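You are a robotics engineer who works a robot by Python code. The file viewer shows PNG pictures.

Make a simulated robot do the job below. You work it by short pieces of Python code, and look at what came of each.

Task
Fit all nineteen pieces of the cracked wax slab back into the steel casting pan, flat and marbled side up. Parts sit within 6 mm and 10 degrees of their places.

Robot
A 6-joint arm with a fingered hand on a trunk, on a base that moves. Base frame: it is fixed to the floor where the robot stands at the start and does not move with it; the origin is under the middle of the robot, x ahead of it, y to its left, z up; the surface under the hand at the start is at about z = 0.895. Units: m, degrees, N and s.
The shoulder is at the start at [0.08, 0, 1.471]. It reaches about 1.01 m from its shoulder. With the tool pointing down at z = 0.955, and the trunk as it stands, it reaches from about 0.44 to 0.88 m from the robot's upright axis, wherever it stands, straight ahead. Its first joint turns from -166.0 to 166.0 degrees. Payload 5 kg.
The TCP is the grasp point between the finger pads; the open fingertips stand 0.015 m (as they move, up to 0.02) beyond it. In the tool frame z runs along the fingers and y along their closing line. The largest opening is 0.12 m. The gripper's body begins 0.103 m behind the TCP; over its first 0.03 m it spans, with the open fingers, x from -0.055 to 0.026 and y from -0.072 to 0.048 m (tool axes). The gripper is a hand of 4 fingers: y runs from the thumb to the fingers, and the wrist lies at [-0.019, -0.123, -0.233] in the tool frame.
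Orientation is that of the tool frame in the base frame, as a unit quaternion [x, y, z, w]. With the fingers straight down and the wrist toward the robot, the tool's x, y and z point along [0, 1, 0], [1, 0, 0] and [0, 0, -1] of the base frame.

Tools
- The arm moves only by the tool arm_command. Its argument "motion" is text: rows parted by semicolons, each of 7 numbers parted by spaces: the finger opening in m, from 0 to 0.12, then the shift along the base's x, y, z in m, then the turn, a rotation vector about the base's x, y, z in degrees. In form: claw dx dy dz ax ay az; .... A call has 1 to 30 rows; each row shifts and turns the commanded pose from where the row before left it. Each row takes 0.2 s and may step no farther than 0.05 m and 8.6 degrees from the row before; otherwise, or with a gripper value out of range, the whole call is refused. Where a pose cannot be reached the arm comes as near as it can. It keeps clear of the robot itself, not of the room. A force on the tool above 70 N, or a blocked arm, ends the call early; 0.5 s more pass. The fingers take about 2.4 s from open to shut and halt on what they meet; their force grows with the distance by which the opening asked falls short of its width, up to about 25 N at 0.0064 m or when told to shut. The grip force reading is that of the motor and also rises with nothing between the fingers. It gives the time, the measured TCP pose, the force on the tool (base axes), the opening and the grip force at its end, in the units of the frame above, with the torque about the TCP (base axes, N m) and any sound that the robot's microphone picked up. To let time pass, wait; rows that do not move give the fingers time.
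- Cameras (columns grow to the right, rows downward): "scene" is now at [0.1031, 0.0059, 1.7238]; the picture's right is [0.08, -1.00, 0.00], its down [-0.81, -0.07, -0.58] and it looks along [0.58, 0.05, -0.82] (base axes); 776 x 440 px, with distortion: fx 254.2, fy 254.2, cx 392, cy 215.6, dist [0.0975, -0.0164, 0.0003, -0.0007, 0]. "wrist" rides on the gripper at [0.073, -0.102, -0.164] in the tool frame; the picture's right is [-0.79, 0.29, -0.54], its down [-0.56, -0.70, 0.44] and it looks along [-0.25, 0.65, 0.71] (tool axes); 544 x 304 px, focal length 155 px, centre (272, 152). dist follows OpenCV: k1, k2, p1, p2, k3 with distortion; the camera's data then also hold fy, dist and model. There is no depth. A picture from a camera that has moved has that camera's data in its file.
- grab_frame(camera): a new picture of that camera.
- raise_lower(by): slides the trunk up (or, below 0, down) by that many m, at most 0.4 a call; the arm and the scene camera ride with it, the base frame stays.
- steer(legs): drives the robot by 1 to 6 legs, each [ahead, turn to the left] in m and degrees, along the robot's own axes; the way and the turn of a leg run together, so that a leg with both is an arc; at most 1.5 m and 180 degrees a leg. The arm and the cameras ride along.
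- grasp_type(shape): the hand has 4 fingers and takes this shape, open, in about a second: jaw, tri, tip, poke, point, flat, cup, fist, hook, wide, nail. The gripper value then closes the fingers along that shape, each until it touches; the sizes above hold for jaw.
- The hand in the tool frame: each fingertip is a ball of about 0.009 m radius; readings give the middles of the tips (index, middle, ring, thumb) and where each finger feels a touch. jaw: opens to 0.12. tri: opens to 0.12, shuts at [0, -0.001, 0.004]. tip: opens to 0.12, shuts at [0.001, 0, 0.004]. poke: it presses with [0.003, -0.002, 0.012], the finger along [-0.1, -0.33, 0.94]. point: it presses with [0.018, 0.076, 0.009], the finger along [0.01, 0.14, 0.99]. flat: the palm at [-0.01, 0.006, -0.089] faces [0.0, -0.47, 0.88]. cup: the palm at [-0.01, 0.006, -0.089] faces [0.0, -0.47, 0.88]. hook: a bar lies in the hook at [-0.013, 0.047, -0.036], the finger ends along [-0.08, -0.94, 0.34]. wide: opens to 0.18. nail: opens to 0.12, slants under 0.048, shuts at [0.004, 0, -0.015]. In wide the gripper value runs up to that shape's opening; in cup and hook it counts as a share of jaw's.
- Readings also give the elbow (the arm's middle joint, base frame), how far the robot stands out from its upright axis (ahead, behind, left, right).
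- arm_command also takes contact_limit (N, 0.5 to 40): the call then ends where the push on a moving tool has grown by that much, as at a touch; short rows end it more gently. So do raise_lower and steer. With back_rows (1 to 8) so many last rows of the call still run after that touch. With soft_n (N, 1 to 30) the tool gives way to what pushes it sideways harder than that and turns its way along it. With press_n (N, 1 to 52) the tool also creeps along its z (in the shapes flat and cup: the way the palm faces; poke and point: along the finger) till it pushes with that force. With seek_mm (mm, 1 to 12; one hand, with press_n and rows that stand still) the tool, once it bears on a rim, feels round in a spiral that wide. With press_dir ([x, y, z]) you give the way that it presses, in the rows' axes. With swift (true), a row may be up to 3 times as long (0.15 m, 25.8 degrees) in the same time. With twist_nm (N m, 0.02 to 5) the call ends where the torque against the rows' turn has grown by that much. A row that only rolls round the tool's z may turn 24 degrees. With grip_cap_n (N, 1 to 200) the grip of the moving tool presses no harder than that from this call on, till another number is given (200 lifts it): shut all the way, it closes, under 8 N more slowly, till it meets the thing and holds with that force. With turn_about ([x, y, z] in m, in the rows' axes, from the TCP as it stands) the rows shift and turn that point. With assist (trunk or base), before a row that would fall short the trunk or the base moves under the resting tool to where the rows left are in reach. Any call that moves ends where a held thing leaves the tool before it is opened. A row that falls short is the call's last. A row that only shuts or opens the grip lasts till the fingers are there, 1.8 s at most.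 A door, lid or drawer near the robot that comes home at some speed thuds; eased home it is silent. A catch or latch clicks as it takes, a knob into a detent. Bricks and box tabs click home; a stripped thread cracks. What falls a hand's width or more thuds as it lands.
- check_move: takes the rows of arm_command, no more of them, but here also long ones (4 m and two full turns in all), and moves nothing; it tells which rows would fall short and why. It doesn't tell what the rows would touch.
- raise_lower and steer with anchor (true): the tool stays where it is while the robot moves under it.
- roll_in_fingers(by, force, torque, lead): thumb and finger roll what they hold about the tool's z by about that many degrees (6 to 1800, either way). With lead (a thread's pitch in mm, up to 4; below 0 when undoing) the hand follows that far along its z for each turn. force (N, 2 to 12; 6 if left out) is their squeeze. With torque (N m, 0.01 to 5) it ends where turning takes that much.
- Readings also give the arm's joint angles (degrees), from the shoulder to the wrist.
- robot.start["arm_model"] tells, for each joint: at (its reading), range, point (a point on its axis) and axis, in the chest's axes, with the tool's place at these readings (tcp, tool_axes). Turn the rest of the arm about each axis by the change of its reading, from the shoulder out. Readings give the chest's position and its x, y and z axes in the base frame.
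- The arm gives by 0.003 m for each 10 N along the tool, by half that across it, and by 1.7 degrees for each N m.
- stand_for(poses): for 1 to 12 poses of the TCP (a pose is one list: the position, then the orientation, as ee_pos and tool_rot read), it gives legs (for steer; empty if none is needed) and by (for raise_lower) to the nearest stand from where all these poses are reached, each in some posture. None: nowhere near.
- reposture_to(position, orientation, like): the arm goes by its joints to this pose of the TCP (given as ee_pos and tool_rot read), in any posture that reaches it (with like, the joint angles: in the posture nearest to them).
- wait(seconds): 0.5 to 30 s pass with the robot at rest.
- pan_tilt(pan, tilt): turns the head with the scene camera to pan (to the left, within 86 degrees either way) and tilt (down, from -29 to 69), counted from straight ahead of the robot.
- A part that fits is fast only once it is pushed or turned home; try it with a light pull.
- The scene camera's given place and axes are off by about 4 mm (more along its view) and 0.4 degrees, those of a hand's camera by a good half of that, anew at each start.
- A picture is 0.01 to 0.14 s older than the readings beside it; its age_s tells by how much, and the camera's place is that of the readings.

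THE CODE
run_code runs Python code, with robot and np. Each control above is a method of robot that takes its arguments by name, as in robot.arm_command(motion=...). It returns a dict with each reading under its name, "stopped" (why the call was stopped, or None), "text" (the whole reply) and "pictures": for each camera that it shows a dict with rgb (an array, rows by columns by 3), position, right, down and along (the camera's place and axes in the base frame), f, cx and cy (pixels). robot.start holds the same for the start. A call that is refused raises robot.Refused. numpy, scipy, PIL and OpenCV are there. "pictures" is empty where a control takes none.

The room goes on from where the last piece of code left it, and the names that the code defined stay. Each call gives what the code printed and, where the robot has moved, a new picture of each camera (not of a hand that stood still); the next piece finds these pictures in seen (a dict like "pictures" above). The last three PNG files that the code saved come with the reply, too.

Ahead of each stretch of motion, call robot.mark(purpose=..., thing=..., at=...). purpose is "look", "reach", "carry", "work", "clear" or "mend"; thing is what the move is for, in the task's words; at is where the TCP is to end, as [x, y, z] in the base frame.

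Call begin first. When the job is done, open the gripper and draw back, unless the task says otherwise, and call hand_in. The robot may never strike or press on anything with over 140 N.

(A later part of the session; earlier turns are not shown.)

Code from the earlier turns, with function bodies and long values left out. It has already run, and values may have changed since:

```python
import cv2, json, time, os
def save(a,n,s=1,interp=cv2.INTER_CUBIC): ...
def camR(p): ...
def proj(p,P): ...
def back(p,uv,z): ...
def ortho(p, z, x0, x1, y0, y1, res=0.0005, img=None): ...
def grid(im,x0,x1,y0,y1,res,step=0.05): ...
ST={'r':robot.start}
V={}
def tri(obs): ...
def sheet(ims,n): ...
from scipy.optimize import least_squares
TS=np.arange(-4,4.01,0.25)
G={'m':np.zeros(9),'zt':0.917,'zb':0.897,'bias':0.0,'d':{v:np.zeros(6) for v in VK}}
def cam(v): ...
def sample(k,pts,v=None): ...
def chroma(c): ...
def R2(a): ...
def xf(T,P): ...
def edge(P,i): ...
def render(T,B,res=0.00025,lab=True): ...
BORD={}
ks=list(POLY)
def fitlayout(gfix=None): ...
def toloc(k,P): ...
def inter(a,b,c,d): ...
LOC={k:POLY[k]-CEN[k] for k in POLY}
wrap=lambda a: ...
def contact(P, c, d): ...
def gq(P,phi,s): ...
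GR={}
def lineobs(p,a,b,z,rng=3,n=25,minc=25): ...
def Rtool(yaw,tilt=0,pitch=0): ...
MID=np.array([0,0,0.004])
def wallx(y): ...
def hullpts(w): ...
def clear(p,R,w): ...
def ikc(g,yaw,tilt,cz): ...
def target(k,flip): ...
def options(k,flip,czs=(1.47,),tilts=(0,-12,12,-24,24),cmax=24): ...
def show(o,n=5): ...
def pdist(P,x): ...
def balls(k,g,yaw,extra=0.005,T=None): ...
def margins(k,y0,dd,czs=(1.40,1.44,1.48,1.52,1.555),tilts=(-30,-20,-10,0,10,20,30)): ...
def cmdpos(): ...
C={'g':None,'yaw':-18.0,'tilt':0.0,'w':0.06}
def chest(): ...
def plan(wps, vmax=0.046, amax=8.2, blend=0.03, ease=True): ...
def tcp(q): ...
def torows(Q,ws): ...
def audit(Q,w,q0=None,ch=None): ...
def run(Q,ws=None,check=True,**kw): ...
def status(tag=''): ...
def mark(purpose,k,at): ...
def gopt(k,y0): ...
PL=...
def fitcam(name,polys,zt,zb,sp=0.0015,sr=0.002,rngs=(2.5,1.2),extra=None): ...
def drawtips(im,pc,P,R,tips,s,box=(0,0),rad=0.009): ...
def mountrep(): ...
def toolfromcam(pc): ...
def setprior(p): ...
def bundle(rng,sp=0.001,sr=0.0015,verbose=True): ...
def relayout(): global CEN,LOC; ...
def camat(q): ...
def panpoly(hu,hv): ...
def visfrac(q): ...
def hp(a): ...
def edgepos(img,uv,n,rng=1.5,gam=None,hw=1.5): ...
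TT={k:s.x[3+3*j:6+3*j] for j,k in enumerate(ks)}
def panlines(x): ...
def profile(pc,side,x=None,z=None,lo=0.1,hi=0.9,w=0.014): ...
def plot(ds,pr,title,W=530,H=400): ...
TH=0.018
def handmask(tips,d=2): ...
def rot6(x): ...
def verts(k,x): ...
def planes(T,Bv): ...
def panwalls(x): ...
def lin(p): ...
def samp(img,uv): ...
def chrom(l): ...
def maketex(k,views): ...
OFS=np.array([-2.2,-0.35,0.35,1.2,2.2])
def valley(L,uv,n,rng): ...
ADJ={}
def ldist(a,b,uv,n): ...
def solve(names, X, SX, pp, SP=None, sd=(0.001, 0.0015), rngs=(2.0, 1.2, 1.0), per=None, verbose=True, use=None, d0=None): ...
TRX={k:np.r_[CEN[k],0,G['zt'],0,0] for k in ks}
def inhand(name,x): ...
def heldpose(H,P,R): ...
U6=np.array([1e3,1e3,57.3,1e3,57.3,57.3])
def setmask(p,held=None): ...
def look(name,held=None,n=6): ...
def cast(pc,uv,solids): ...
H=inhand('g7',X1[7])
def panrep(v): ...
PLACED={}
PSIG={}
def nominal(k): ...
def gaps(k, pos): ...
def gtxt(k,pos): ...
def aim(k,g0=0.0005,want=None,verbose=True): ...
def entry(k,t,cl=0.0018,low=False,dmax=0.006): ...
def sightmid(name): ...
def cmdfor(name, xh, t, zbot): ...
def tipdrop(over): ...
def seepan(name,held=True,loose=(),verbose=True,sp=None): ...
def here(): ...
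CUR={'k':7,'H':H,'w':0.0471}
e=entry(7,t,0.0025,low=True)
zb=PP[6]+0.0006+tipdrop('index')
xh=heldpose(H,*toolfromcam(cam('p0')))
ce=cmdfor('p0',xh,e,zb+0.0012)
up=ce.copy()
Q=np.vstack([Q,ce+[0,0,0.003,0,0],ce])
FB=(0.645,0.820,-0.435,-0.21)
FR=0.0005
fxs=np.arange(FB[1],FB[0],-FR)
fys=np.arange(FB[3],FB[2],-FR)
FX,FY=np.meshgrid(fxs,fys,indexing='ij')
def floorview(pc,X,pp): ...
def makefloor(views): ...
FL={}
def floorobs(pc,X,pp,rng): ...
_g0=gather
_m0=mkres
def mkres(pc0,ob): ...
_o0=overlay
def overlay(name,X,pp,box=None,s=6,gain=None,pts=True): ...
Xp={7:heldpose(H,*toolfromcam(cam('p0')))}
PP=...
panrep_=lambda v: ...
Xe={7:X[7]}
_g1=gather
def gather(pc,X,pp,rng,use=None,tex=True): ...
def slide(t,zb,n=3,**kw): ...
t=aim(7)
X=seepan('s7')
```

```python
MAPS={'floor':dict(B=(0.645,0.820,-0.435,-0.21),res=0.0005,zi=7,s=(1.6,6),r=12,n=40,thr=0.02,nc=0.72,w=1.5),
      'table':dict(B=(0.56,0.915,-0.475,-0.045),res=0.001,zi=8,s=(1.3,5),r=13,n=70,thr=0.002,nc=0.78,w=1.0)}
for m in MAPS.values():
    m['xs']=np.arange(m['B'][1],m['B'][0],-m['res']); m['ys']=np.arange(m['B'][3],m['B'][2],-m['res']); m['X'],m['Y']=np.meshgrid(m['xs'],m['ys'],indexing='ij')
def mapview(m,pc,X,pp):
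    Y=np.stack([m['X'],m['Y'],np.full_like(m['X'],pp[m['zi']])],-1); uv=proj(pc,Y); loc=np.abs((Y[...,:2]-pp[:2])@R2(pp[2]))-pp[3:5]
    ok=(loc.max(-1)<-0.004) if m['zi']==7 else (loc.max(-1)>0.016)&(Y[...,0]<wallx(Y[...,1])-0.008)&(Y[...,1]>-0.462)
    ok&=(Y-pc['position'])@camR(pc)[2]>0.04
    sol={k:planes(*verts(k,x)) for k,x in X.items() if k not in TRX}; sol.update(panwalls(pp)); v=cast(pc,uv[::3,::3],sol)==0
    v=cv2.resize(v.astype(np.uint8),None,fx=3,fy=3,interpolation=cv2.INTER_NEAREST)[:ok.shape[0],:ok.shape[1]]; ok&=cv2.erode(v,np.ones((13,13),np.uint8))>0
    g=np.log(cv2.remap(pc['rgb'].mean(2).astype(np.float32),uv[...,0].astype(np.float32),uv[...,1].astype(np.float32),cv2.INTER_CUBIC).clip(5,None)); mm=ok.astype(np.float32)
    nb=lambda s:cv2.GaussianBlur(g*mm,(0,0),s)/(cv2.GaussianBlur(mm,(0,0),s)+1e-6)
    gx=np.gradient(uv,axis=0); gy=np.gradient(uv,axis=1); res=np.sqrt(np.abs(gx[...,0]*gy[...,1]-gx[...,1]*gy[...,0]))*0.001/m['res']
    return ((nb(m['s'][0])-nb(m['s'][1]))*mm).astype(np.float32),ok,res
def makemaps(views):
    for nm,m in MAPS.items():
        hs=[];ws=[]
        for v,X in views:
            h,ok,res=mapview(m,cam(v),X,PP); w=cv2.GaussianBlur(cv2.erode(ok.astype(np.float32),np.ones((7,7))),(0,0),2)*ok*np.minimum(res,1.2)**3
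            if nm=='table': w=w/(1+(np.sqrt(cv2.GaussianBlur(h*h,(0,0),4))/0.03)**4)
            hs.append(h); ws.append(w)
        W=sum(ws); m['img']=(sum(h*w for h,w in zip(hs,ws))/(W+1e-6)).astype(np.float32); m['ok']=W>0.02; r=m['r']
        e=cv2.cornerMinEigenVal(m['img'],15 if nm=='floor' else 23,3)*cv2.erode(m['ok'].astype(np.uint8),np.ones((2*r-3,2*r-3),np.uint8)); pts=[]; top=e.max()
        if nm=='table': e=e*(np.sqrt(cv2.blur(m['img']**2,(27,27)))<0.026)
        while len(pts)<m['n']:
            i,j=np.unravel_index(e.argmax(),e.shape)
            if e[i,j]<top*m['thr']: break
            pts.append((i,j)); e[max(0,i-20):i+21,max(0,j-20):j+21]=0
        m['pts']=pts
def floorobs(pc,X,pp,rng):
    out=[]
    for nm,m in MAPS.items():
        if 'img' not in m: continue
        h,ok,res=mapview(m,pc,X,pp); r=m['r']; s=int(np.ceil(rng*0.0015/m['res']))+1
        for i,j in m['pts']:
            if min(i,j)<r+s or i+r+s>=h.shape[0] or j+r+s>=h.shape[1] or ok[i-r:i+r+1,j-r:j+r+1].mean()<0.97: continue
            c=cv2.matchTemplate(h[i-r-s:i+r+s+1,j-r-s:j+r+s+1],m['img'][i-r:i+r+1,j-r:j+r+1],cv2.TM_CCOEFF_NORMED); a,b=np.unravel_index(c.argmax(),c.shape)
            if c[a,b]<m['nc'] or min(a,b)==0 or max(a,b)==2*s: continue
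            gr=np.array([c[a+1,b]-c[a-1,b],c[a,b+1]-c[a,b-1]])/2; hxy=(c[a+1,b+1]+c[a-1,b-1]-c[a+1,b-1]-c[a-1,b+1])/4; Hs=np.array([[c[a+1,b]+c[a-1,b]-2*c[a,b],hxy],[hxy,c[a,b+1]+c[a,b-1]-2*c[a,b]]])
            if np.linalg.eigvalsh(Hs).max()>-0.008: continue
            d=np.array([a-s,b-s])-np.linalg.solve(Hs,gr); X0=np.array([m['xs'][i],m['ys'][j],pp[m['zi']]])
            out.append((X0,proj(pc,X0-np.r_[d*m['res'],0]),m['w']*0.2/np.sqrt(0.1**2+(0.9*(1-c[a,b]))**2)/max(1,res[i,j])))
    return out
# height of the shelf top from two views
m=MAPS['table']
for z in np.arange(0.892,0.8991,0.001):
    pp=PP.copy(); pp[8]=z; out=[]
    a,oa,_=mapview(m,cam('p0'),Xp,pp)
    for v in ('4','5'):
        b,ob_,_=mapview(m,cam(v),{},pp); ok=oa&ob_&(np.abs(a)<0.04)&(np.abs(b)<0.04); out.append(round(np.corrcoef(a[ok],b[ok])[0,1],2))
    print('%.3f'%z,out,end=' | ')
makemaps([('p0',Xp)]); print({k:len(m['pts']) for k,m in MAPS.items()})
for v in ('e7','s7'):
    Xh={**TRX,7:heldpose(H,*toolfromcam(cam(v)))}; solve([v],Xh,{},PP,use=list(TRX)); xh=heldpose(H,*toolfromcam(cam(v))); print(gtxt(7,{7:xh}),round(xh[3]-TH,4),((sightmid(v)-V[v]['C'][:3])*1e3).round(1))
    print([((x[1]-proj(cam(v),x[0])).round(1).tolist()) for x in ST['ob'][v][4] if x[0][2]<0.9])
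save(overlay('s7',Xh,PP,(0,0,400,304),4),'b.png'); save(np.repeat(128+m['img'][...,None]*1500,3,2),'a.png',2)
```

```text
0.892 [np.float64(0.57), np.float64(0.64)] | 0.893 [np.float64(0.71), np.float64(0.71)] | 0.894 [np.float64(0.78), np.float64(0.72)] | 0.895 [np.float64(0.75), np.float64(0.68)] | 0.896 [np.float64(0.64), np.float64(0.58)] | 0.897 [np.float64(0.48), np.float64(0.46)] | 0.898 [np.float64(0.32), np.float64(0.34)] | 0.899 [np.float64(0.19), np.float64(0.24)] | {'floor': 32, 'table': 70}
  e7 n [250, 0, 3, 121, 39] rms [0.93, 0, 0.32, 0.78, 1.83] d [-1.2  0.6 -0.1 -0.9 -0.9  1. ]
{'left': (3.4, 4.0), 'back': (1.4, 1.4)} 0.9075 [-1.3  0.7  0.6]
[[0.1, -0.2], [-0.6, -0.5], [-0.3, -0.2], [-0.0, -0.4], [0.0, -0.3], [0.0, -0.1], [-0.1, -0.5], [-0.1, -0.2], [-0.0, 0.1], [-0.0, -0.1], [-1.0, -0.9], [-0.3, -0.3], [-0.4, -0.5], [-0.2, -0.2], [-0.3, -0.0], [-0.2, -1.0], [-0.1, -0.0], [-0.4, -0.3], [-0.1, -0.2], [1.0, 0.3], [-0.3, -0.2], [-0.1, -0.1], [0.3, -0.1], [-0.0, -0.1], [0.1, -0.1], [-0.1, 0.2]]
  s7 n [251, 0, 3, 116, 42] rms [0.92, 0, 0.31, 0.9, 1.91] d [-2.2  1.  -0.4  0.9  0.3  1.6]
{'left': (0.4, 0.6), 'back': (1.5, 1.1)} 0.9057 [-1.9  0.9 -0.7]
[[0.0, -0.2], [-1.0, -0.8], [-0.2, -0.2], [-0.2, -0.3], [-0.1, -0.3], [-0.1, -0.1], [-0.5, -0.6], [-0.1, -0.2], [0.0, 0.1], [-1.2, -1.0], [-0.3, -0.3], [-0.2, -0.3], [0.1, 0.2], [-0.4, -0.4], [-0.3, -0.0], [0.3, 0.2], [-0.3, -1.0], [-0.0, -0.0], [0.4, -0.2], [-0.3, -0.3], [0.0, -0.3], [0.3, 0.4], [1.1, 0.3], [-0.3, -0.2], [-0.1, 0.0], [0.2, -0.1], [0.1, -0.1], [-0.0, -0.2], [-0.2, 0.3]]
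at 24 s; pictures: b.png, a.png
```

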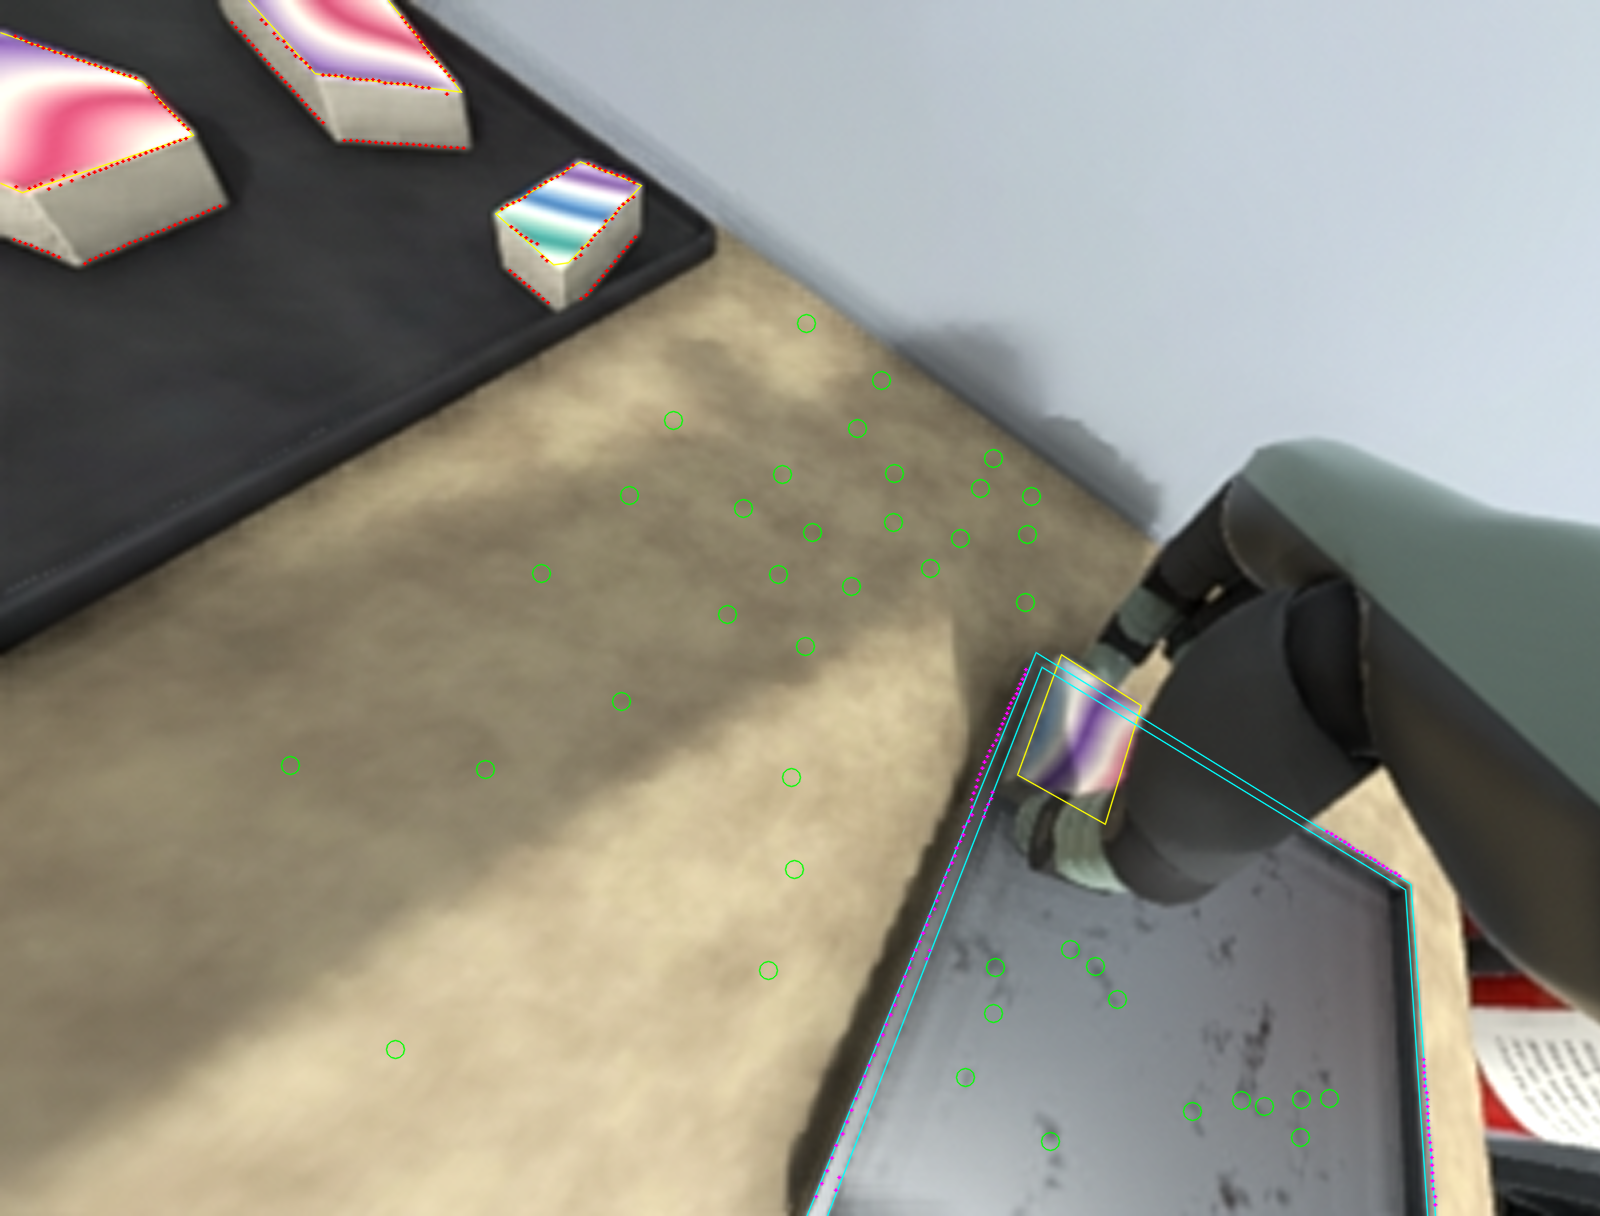

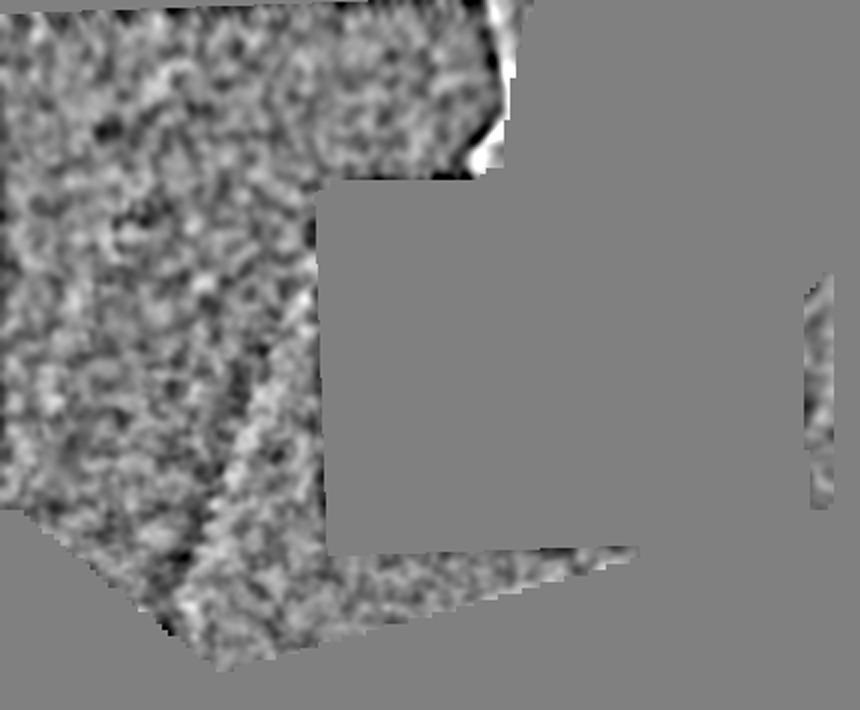

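```python
PP[8]=0.8942; makemaps([('p0',Xp)])
def seepan(name,held=True,loose=(),verbose=True,again=False):
    k=CUR['k']; p=V[name] if again else look(name,k if held else None); X={**TRX,**PLACED}; SX={j:PSIG[j] for j in PLACED}; use=list(X)
    for j in loose: SX[j]=np.maximum(SX[j],[0.0006,0.0006,0.015,0,0,0])
    if held: X[k]=heldpose(CUR['H'],*toolfromcam(cam(name)))
    for rngs in ((3.0,),(1.6,1.0)):
        X1,SO,_=solve([name],X,SX if rngs[0]<3 else {},PP,sd=(0.0012,0.002),rngs=rngs,use=use,verbose=verbose and rngs[0]<3)
        if held: X[k]=heldpose(CUR['H'],*toolfromcam(cam(name)))
    mv={j:((X1[j]-PLACED[j])*U6)[:3].round(1).tolist() for j in PLACED if np.abs((X1[j]-PLACED[j])*U6)[:3].max()>0.25}
    if mv: print('  moved',mv)
    for j in PLACED: PLACED[j]=X1[j]; X[j]=X1[j]; PSIG[j]=np.minimum(np.hypot(SO[j],[0.00015,0.00015,0.004,0,0,0]),[0.001,0.001,0.03,0,0,0])
    if held:
        ob=ST['ob']; X3,SO,_=solve([name],X,{k:[0.0005,0.0005,0.02,0.0002,0.012,0.012]},PP,sd=(0,0),use=[k],rngs=(1.5,1.0),verbose=False)
        ST['ob']={name:tuple(a+b for a,b in zip(ob[name],ST['ob'][name]))}
        print('  slip',((X3[k]-X[k])*U6).round(2),'tilt',(X3[k]*U6)[4:].round(1),'under',round(X3[k][3]-TH,4)); X[k]=(X[k]+X3[k])/2 if np.abs((X3[k]-X[k])*U6).max()<0.7 else X3[k]; CUR['x']=X[k]
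        print('  gaps',gtxt(k,{**PLACED,k:X[k]}))
    print('  sight-cmd',((sightmid(name)-V[name]['C'][:3])*1e3).round(1),'sight-read',((toolfromcam(cam(name))[0]-V[name]['ee'])*1e3).round(1))
    CUR['view']=name; V[name]['X']={j:x.copy() for j,x in X.items()}; return X
def landed(name,x0):
    k=CUR['k']; PLACED[k]=np.r_[x0[:3],PP[7]+TH,0,0]; PSIG[k]=np.array([0.0015,0.0015,0.05,0,0,0]); p=look(name,k)
    X={**TRX,**PLACED}; solve([name],X,{},PP,sd=(0.0012,0.002),rngs=(2.5,),use=[j for j in X if j!=k],verbose=False)
    X1,_,_=solve([name],X,{k:PSIG[k]},PP,sd=(0,0),rngs=(2.5,),use=[k],verbose=False); PLACED[k]=X1[k]
    X=seepan(name,held=False,again=True,loose=[j for j in PLACED if (j,k) in ADJ]); ob=ST['ob']
    X3,SO,_=solve([name],X,{k:[0.002,0.002,0.05,0.001,0.05,0.05]},PP,sd=(0,0),use=[k],rngs=(1.5,1.0),verbose=False); ST['ob']=ob
    print('  landed',k,'shift',((PLACED[k]-x0[:3].tolist().__add__([0,0,0]))*U6)[:3].round(1),'free fit dz,tilt',((X3[k]-PLACED[k])*U6)[3:].round(1),'+-',(SO[k]*U6)[3:].round(1),'gaps',gtxt(k,PLACED),'off nominal',((PLACED[k][:3]-nominal(k))*U6[:3]).round(1)[:2],round(wrap(np.degrees(PLACED[k][2]-nominal(k)[2])),1))
    return X
X=seepan('s7',again=True); t=aim(7); c=cmdfor('s7',CUR['x'],t,CUR['x'][3]-TH+0.0003); print(((c-here())*[1e3,1e3,1e3,1,1]).round(1))
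mark('carry',7,tcp(c)[0]); r=run(np.array([here(),c,c])); 
mark('clear',7,tcp(c)[0]); r=run(np.array([c,c]),ws=CUR['w']+0.006); status()
X=landed('r7',t); save(overlay('r7',X,PP,(200,130,340,250),9),'b.png')
```

```text
s7 n [251, 0, 3, 116, 45] rms [0.92, 0, 0.31, 0.89, 1.65] d [-2.2  1.  -0.4  0.8  0.2  1.6]
  slip [ 0.02 -0.12 -0.08 -0.01 -0.05  0.26] tilt [-0.1  0.5] under 0.9057
  gaps {'left': (0.4, 0.6), 'back': (1.5, 1.1)}
  sight-cmd [-1.9  0.9 -0.6] sight-read [-2.3  1.7 -0.2]
aim 7 off nominal [ 0.5  0.5 -0.1] {'left': (0.5, 0.8), 'back': (0.8, 0.5)}
[ 0.8 -0.1  0.3  0.2  0. ]
 t 25.9 pos [0.7835, -0.2376, 0.925] err [ 0.3  0.1 -0.4] [-0.   0.2 -0.1] F [-0.1, 0.7, 0.3] w 0.0521 gf 0.0 cz 1.4693 tips [0.0006, 0.036, 0.005] [0.0005, -0.0372, 0.0039] {'mean force': [-0.07, -0.26, -0.2]}
  r7 n [284, 0, 4, 115, 43] rms [0.93, 0, 0.32, 1.06, 1.59] d [-2.1  0.7  0.1  0.6 -1.5  1.2]
  sight-cmd [-1.6  1.  -0. ] sight-read [-1.9  0.9  0.4]
  landed 7 shift [ 1.1 -0.9 -0.9] free fit dz,tilt [ 0.2 -0.7 -0.1] +- [0.8 1.3 1.1] gaps {'left': (1.8, 1.3), 'back': (-0.0, -0.9)} off nominal [ 1.6 -0.5] -1.1
at 26 s; pictures: scene, wrist, b.png
```

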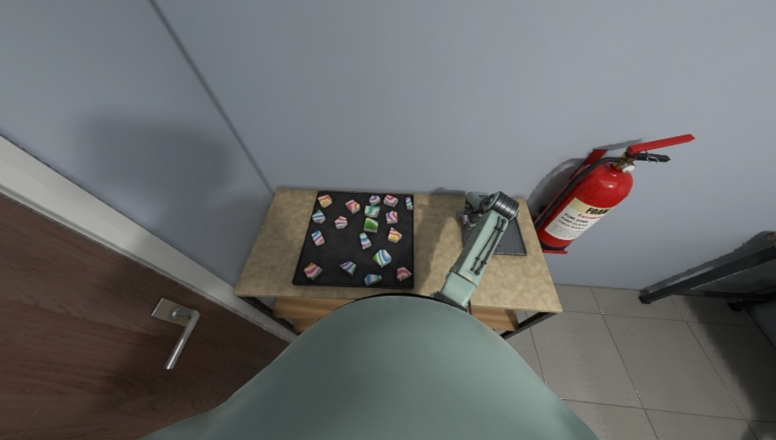

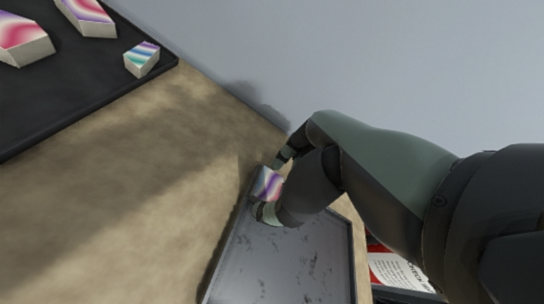

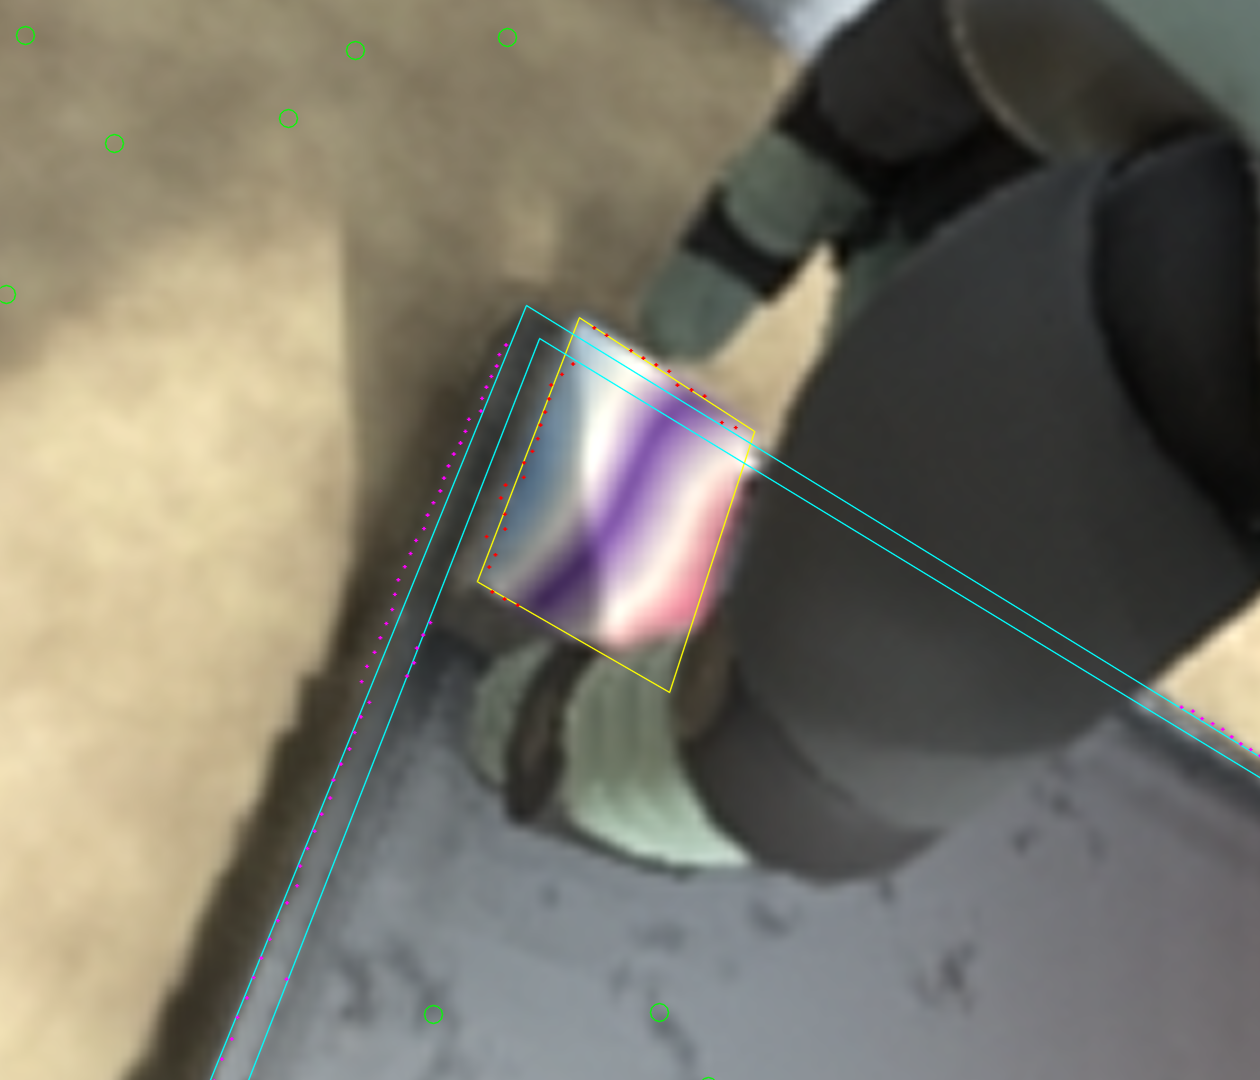

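```python
def triz(v,X,zi):
    ob=[x for x in floorobs(cam(v),X,PP,2.0) if abs(x[0][2]-PP[zi])<1e-6]; zs=[]
    for X0,u,w in ob: zs.append(tri([(cam('p0'),proj(cam('p0'),X0)),(cam(v),u)])[0][2])
    return len(zs),round(float(np.median(zs)),4) if zs else None,round(float(np.std(zs)),4) if zs else None
for v in ('4','5','e7','s7','r7'):
    if v in '45': lin(V[v])
    X=V[v].get('X',{}); print(v,'floor',triz(v,X,7),'table',triz(v,X,8))
print(cam('p0')['position'],cam('r7')['position'])
B=(0.745,0.825,-0.275,-0.195)
save(sheet([grid(ortho(cam(v),z,B[0]+1e-9,B[1],B[2]+1e-9,B[3],res=0.00016)*1.6,*B,0.00016,0.01) for v,z in (('p0',PP[6]),('s7',0.9237),('r7',0.919))],3),'a.png')
save(np.hstack([V[v]['rgb'][150:215,235:300] for v in ('e7','s7','r7')])*1.7,'b.png',8)
```

```text
4 floor (9, 0.9012, 0.0002) table (10, 0.8942, 0.0002)
5 floor (0, None, None) table (12, 0.894, 0.0003)
e7 floor (13, 0.901, 0.0003) table (28, 0.8938, 0.002)
s7 floor (13, 0.901, 0.0002) table (32, 0.8938, 0.0023)
r7 floor (12, 0.901, 0.0002) table (31, 0.8934, 0.0023)
[ 0.63675603 -0.21747078  1.14145568] [ 0.6780912  -0.16268769  1.09219762]
at 26 s; pictures: a.png, b.png
```

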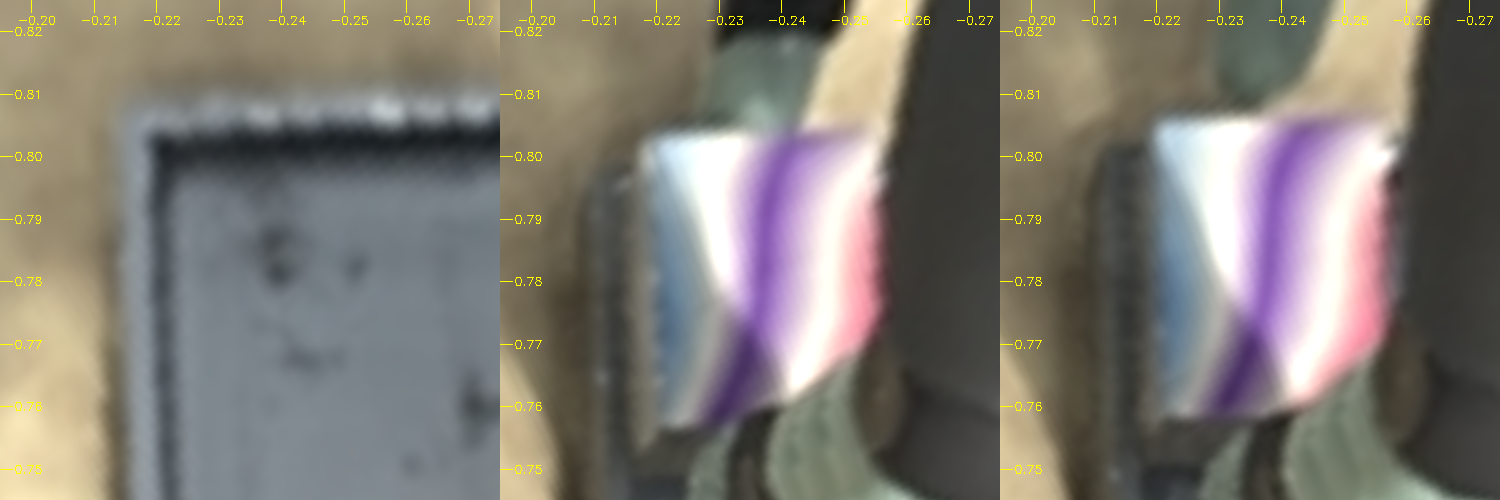

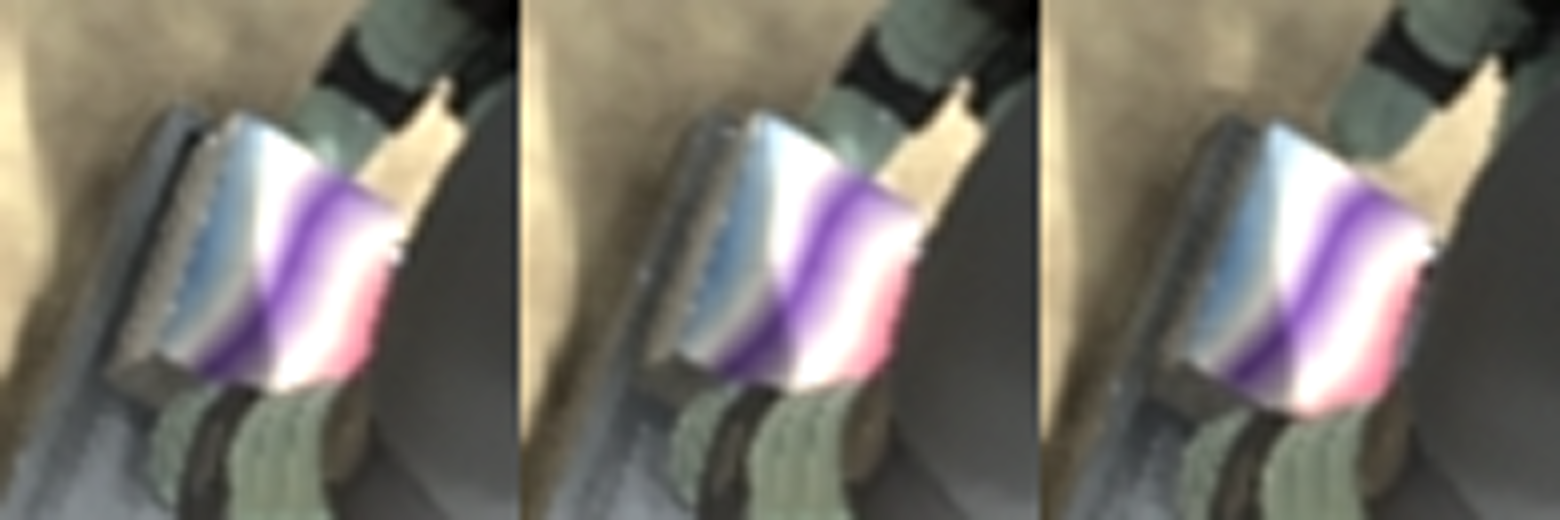

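```python
PP[4]=0.0756; PP[0]+=0.0001
def ideal(g0=0.00055,gw=0.0006):
    def res(x):
        pos={k:nominal(k)+x[3*j:3*j+3]*[1e-3,1e-3,1/57.3] for j,k in enumerate(ks)}; r=list(x*0.01)
        for k in ks:
            for j,v in gaps(k,pos).items():
                for g in v[:2]:
                    if j in ('front','right'): continue
                    if j in ('left','back'): r.append(2*(g-gw)*1e3)
                    elif j>k: r.append((g-g0)*1e3*(1.5 if g<g0 else 0.3 if np.linalg.norm(np.subtract(*edge(LOC[k],ADJ[k,j])))<0.011 else 1))
        return np.array(r)
    x=least_squares(res,np.zeros(57)).x; return {k:nominal(k)+x[3*j:3*j+3]*[1e-3,1e-3,1/57.3] for j,k in enumerate(ks)}
IDEAL=ideal()
for k in (7,12,10,11,6): print(k,((IDEAL[k]-nominal(k))*U6[:3]).round(1),gtxt(k,IDEAL))
for k in ks:
    GR[k]=[]
    for phi in range(0,180,3): GR[k].append(min([x for x in (gq(LOC[k],phi,s) for s in np.arange(-0.005,0.0051,0.001)) if x],key=lambda x:x['cost']))
ZH=0.957
OFFT=np.array([-0.0003,0.0008,0.0]); OFFP=np.array([0.0016,-0.0010,0.0])
def reach(k,depth,via=(),extra=0.012,dry=False):
    y0,tl=PL[k]; g=gopt(k,y0); a=xf(TRX[k][:3],g['c'])+OFFT[:2]; z=G['zt']-depth; h=here(); w=g['w']+extra
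    wps=[np.r_[h[:2],max(h[2]+0.004,ZH),h[3:]]]+[np.array(v,float) for v in via]+[np.r_[a,ZH,y0,tl],np.r_[a,z+0.006,y0,tl]]
    Q=np.vstack([plan(wps,blend=0.028),np.r_[a,z+0.002,y0,tl],np.r_[a,z,y0,tl]]); ws=np.where(np.arange(len(Q)-1)<2,C['w'],w if abs(w-C['w'])>0.0031 else max(w,C['w']) if C['w']>w else C['w'])
    au=audit(Q,w); print('reach',k,{x:au[x] for x in au if x!='q'},'g',round(g['ang']),round(g['w']*1e3),'open',ws[-1].round(4))
    if dry: return Q
    CUR.clear(); CUR.update(k=k,g=g,w=g['w'],depth=depth); mark('reach',k,tcp(Q[-1])[0]); r=run(Q,ws); status(); return r
def seetray(name,moved=False):
    k=CUR['k']; p=look(name,k); X=dict(TRX)
    solve([name],X,{},None,sd=(0.0012,0.002),rngs=(3.0,),verbose=False,use=[j for j in X if j!=k or not moved] )
    X1,SO,_=solve([name],X,{k:[0.002,0.002,0.06,0,0,0]} if moved else {},None,sd=(0.001,0.0015),rngs=(2.5,1.2,1.0) if moved else (1.2,))
    print('  sight-cmd',((sightmid(name)-V[name]['C'][:3])*1e3).round(1),'sight-read',((toolfromcam(cam(name))[0]-V[name]['ee'])*1e3).round(1))
    if moved: print('  piece moved',((X1[k]-X[k])*U6)[:3].round(2),'+-',(SO[k]*U6)[:3].round(2))
    return X1
def pinch(cap=8):
    k=CUR['k']; n='o%d'%k; X=seetray(n); d=np.r_[xf(TRX[k][:3],CUR['g']['c']),G['zt']-CUR['depth']]-sightmid(n); print('  correct',(d*1e3).round(1))
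    assert np.abs(d).max()<0.005
    h=here(); c=h.copy(); c[:3]+=d; mark('reach',k,tcp(c)[0])
    if np.abs(d).max()>0.0007: r=run(np.array([h,c,c]),ws=[C['w'],0.0],grip_cap_n=cap)
    else: r=run(np.array([h,h]),ws=0.0,grip_cap_n=cap)
    status(); n='g%d'%k; X=seetray(n,True); CUR['H']=inhand(n,X[k]); CUR['x']=X[k]; CUR['view']=n
    Rt=Rtool(0,C['tilt']); tips=ST['r']['fingertips']; print('  in hand',(CUR['H'][0]*1e3).round(1),'depth index, thumb',[round(float((Rt@(CUR['H'][0]-np.array(tips[i])))[2])*1e3,1) for i in (0,3)])
    save(overlay(n,X,None,(220,130,330,240),7),'a.png'); CUR['tray']=TRX.pop(k); return X
Q=reach(5,0.003,dry=True); print(Q.round(3)[[0,1,2,3,4,-6,-5,-4,-3,-2,-1]])
r=reach(5,0.003)
X=pinch()
```

```text
7 [ 0.7  0.5 -0. ] {5: (1.2, 0.4), 15: (0.5, 0.7), 'left': (0.4, 0.8), 'back': (0.7, 0.5)}
12 [ 1.5  0.5 -0. ] {8: (0.8, 0.6), 15: (0.4, 0.9), 'left': (0.6, 0.6), 'front': (3.0, 2.8)}
10 [0.7 1.6 0.1] {3: (0.3, 0.8), 13: (0.6, 0.4), 18: (0.7, 0.9), 'right': (2.4, 2.5), 'back': (0.5, 0.5)}
11 [1.7 1.6 0.4] {2: (0.9, 1.2), 13: (0.4, 0.4), 14: (0.3, 0.3), 'right': (2.3, 2.8), 'front': (2.8, 3.3)}
6 [ 1.3  1.3 -0.3] {1: (0.9, 0.4), 2: (0.6, 1.1), 9: (0.8, 0.7), 14: (0.4, 0.5), 16: (0.7, 0.4), 19: (0.6, 0.5)}
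reach 5 {'n': 15, 'mg': np.float64(35.4), 'at': 6, 'cl': np.float64(22.3), 'clat': 12, 'dq': np.float64(4.5)} g 2 49 open 0.0606
[[ 0.783 -0.238  0.921  0.103  0.   ]
 [ 0.783 -0.237  0.943  0.141  0.   ]
 [ 0.786 -0.2    0.957  3.643  0.   ]
 [ 0.789 -0.156  0.957  7.695  0.   ]
 [ 0.792 -0.113  0.957 11.747  0.   ]
 [ 0.81   0.148  0.957 36.059  0.   ]
 [ 0.813  0.191  0.957 40.109  0.   ]
 [ 0.814  0.211  0.936 42.     0.   ]
 [ 0.814  0.211  0.921 42.     0.   ]
 [ 0.814  0.211  0.917 42.     0.   ]
 [ 0.814  0.211  0.915 42.     0.   ]]
reach 5 {'n': 15, 'mg': np.float64(35.4), 'at': 6, 'cl': np.float64(22.3), 'clat': 12, 'dq': np.float64(4.5)} g 2 49 open 0.0606
 t 29.4 pos [0.814, 0.2117, 0.919] err [-0.3  0.2 -0. ] [0.  0.1 0.4] F [0.3, 0.3, 0.6] w 0.0583 gf 0.0 cz 1.4693 tips [-0.0003, 0.0389, 0.0055] [-0.0006, -0.0395, 0.004] {}
  o5 n [789, 0, 9, 0, 0] rms [0.83, 0, 0.89, 0, 0] d [-1.3 -0.9  0.2 -1.   0.2 -1.5]
  sight-cmd [-1.5 -1.2  0.2] sight-read [-1.2 -1.4  0.2]
  correct [ 1.8  0.4 -0.2]
 t 31.1 pos [0.8152, 0.2116, 0.9195] err [-0.9 -0.2  0.6] [0.  0.1 0.4] F [-0.4, 0.0, -0.9] w 0.0448 gf 7.6 cz 1.4693 tips [0.0, 0.03, 0.0051] [0.0003, -0.0333, 0.003] {'touch': [[0.0004, 0.0232, 0.0056], None, None, [-0.0005, -0.0258, 0.003]]}
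  g5 n [793, 0, 9, 0, 0] rms [0.82, 0, 0.9, 0, 0] d [-0.7 -1.  -0.1 -0.3  0.1 -1.8]
  sight-cmd [-1.1 -1.4  0.2] sight-read [-0.2 -1.1 -0.4]
  piece moved [ 0.19 -0.09 -0.69] +- [0.1  0.07 0.33]
  in hand [ 0.2 -0.5  1. ] depth index, thumb [4.1, 2.0]
at 31 s; pictures: scene, wrist, a.png
```

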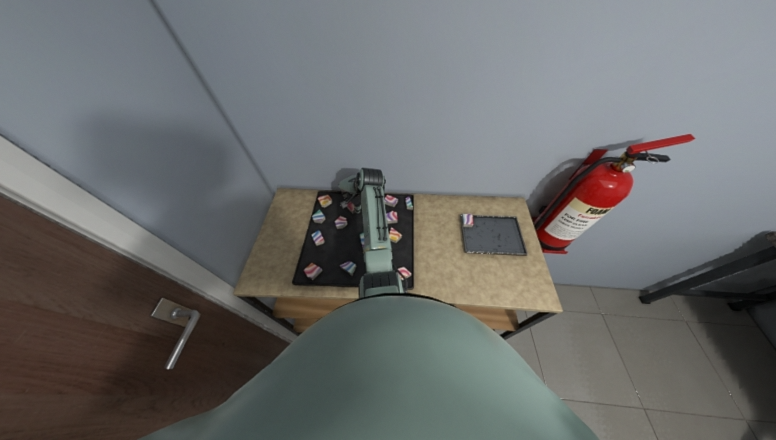

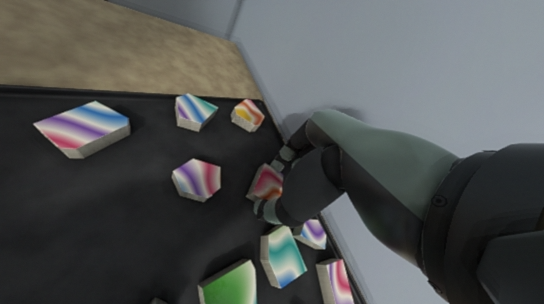

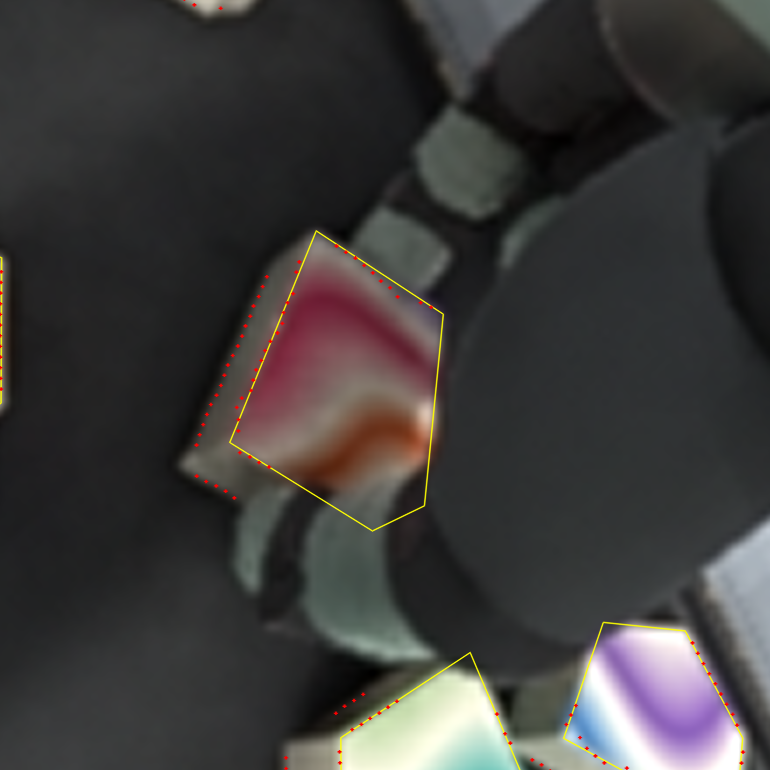

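```python
def plan(wps,vmax=0.047,amax=8.3,blend=0.03,v0=0.009,v1=0.004,start=None):
    P=np.array([here() if start is None else start]+[list(w) for w in wps],float)
    def ln(d): return np.maximum(np.linalg.norm(d[...,:3],axis=-1),np.linalg.norm(d[...,3:],axis=-1)*vmax/amax)
    pts=[P[0]]; bl=np.broadcast_to(blend,(len(P),))
    for i in range(1,len(P)-1):
        a,b,c=P[i-1],P[i],P[i+1]; la=ln(b-a); lc=ln(c-b)
        if la<1e-9 or lc<1e-9 or bl[i]==0: pts.append(b); continue
        s=b+(a-b)*min(0.6 if i==1 else 0.5,bl[i]/la); e=b+(c-b)*min(0.6 if i==len(P)-2 else 0.5,bl[i]/lc)
        for t in np.linspace(0,1,13): pts.append((1-t)**2*s+2*t*(1-t)*b+t*t*e)
    pts.append(P[-1]); pts=np.array(pts); L=np.r_[0,np.cumsum(ln(np.diff(pts,axis=0)))]
    if L[-1]<1e-9: return np.array([P[0],P[0]])
    s=np.linspace(0,L[-1],2001); v=np.minimum(vmax,np.minimum(np.sqrt(v0**2+0.022*s),np.sqrt(v1**2+0.016*(L[-1]-s)))); t=np.r_[0,np.cumsum(np.diff(s)/((v[1:]+v[:-1])/2))]
    n=max(1,int(np.ceil(t[-1]))); ss=np.interp(np.linspace(0,t[-1],n+1),t,s)
    return np.stack([np.interp(ss,L,pts[:,k]) for k in range(5)],1)
def reach(k,depth,via=(),extra=0.012,dry=False):
    y0,tl=PL[k]; g=gopt(k,y0); a=xf(TRX[k][:3],g['c'])+OFFT[:2]; z=G['zt']-depth; h=here(); w=g['w']+extra
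    wps=[np.r_[h[:2],max(h[2]+0.002,ZH),h[3:]]]+[np.array(v,float) for v in via]+[np.r_[a,ZH,y0,tl],np.r_[a,z,y0,tl]]
    Q=plan(wps,blend=0.025); ws=np.where(np.arange(len(Q)-1)<3,C['w'],w if abs(w-C['w'])>0.0031 else C['w'])
    au=audit(Q,w); print('reach',k,{x:float(au[x]) for x in au if x!='q'},'g',round(g['ang']),round(g['w']*1e3),'open',ws[-1].round(4))
    if dry: return Q
    CUR.clear(); CUR.update(k=k,g=g,w=g['w'],depth=depth); mark('reach',k,tcp(Q[-1])[0]); r=run(Q,ws); status(); return r
OFFT=np.array([0.0005,0.0011,0.0])
def over(k,x):
    # what lies under each fingertip with the held piece at x, and the lowest its underside may go
    m=sightmid(CUR['view']); P,R=toolfromcam(cam(CUR['view'])); tips=ST['r']['fingertips']; xh=CUR['x']; zb=PP[7]+0.0012; out={}
    for nm,i,rr in (('index',0,0.0098),('thumb',3,0.0105)):
        c=P+R@np.array(tips[i]); d=(c-m)[:2]; d/=np.linalg.norm(d); hgt=c[2]-(xh[3]-TH)
        for ex in (0,0.003,0.006):
            b=x[:2]+R2(x[2]-xh[2])@(c[:2]+d*ex-xh[:2]); loc=np.abs((b-PP[:2])@R2(PP[2]))-PP[3:5]
            obst=[(j,max(0,pdist(xf(PLACED[j][:3],LOC[j]),b)-0.002),PP[7]+TH) for j in PLACED]+[('rim',max(0,abs(loc.max()-PP[5]/2)-PP[5]/2-0.002),PP[6])]
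            for j,dd,top in obst:
                if dd<rr:
                    z=top+np.sqrt(rr*rr-dd*dd)-hgt; out[nm]=out.get(nm,set())|{j}; zb=max(zb,z+0.0008)
    return zb,out
def goal(k,shift=(0,0)):
    t=IDEAL[k].copy(); t[:2]+=shift; return t
def carry(via=(),shift=(0,0),cl=0.002,dry=False,zh=None):
    k=CUR['k']; t=goal(k,shift); zb,ov=over(k,t); low=zb<PP[6]+0.0015; e=entry(k,t,cl,low=low); CUR.update(t=t,e=e,low=low); print('  release underside %.4f'%zb,ov)
    zu=(PP[7]+TH if PLACED else PP[6])+0.005; c=cmdfor(CUR['view'],CUR['x'],e,zu); c[:3]+=OFFP-(V[CUR['view']]['C'][:3]-sightmid(CUR['view'])); dy=wrap(c[3]-C['yaw']); c[3]=C['yaw']+dy
    if 'turn' in CUR: c[3]=C['yaw']+dy+360*np.round((CUR['turn']-dy)/360)
    h=here(); zh=zh or ZH+0.002; Q=plan([np.r_[h[:2],zh,h[3:]]]+[np.array(v,float) for v in via]+[np.r_[c[:2],zh,c[3:]],c],blend=0.025); au=audit(Q,CUR['w']); print('carry',k,{x:float(au[x]) for x in au if x!='q'},c.round(4))
    if dry: return Q
    mark('carry',k,tcp(c)[0]); r=run(Q); status(); X=seepan('c%d'%k); pic('c%d'%k); return X
def pic(name,fn='b.png'):
    X={j:x for j,x in V[name]['X'].items() if j not in TRX}; save(overlay(name,X,PP,(130,100,350,304),5),fn)
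X=carry()
```

```text
entry [-1.8 -3. ] {7: (2.0, 3.7), 'back': (2.9, 2.0)}
  release underside 0.9063 {'index': {'rim'}}
carry 5 {'n': 16.0, 'mg': 34.8, 'at': 8.0, 'cl': 20.5, 'clat': 0.0, 'dq': 4.3} [ 0.7817 -0.2775  0.939  -0.2082  0.    ]
 t 34.8 pos [0.7807, -0.2786, 0.9416] err [-1.  -1.1 -1.4] [ 0.1  0.1 -0.1] F [-0.4, 0.5, -0.7] w 0.0448 gf 8.1 cz 1.4703 tips [0.0, 0.03, 0.0051] [0.0003, -0.0333, 0.003] {'touch': [[0.0, 0.0234, 0.0043], None, None, [0.0002, -0.0256, 0.0025]]}
  c5 n [212, 0, 3, 170, 54] rms [0.93, 0, 0.54, 0.55, 1.36] d [-1.6  0.2 -1.  -0.7 -0.1  2.1]
  moved {7: [0.0, 0.4, -0.1]}
  slip [-0.05  0.02 -0.1   0.02 -0.13 -0.35] tilt [-0.2 -0.4] under 0.9223
  gaps {7: (3.6, 5.2), 'back': (3.3, 2.3)}
  sight-cmd [-1.9 -0.2 -1.7] sight-read [-0.9  0.9 -0.2]
at 35 s; pictures: scene, wrist, b.png
```

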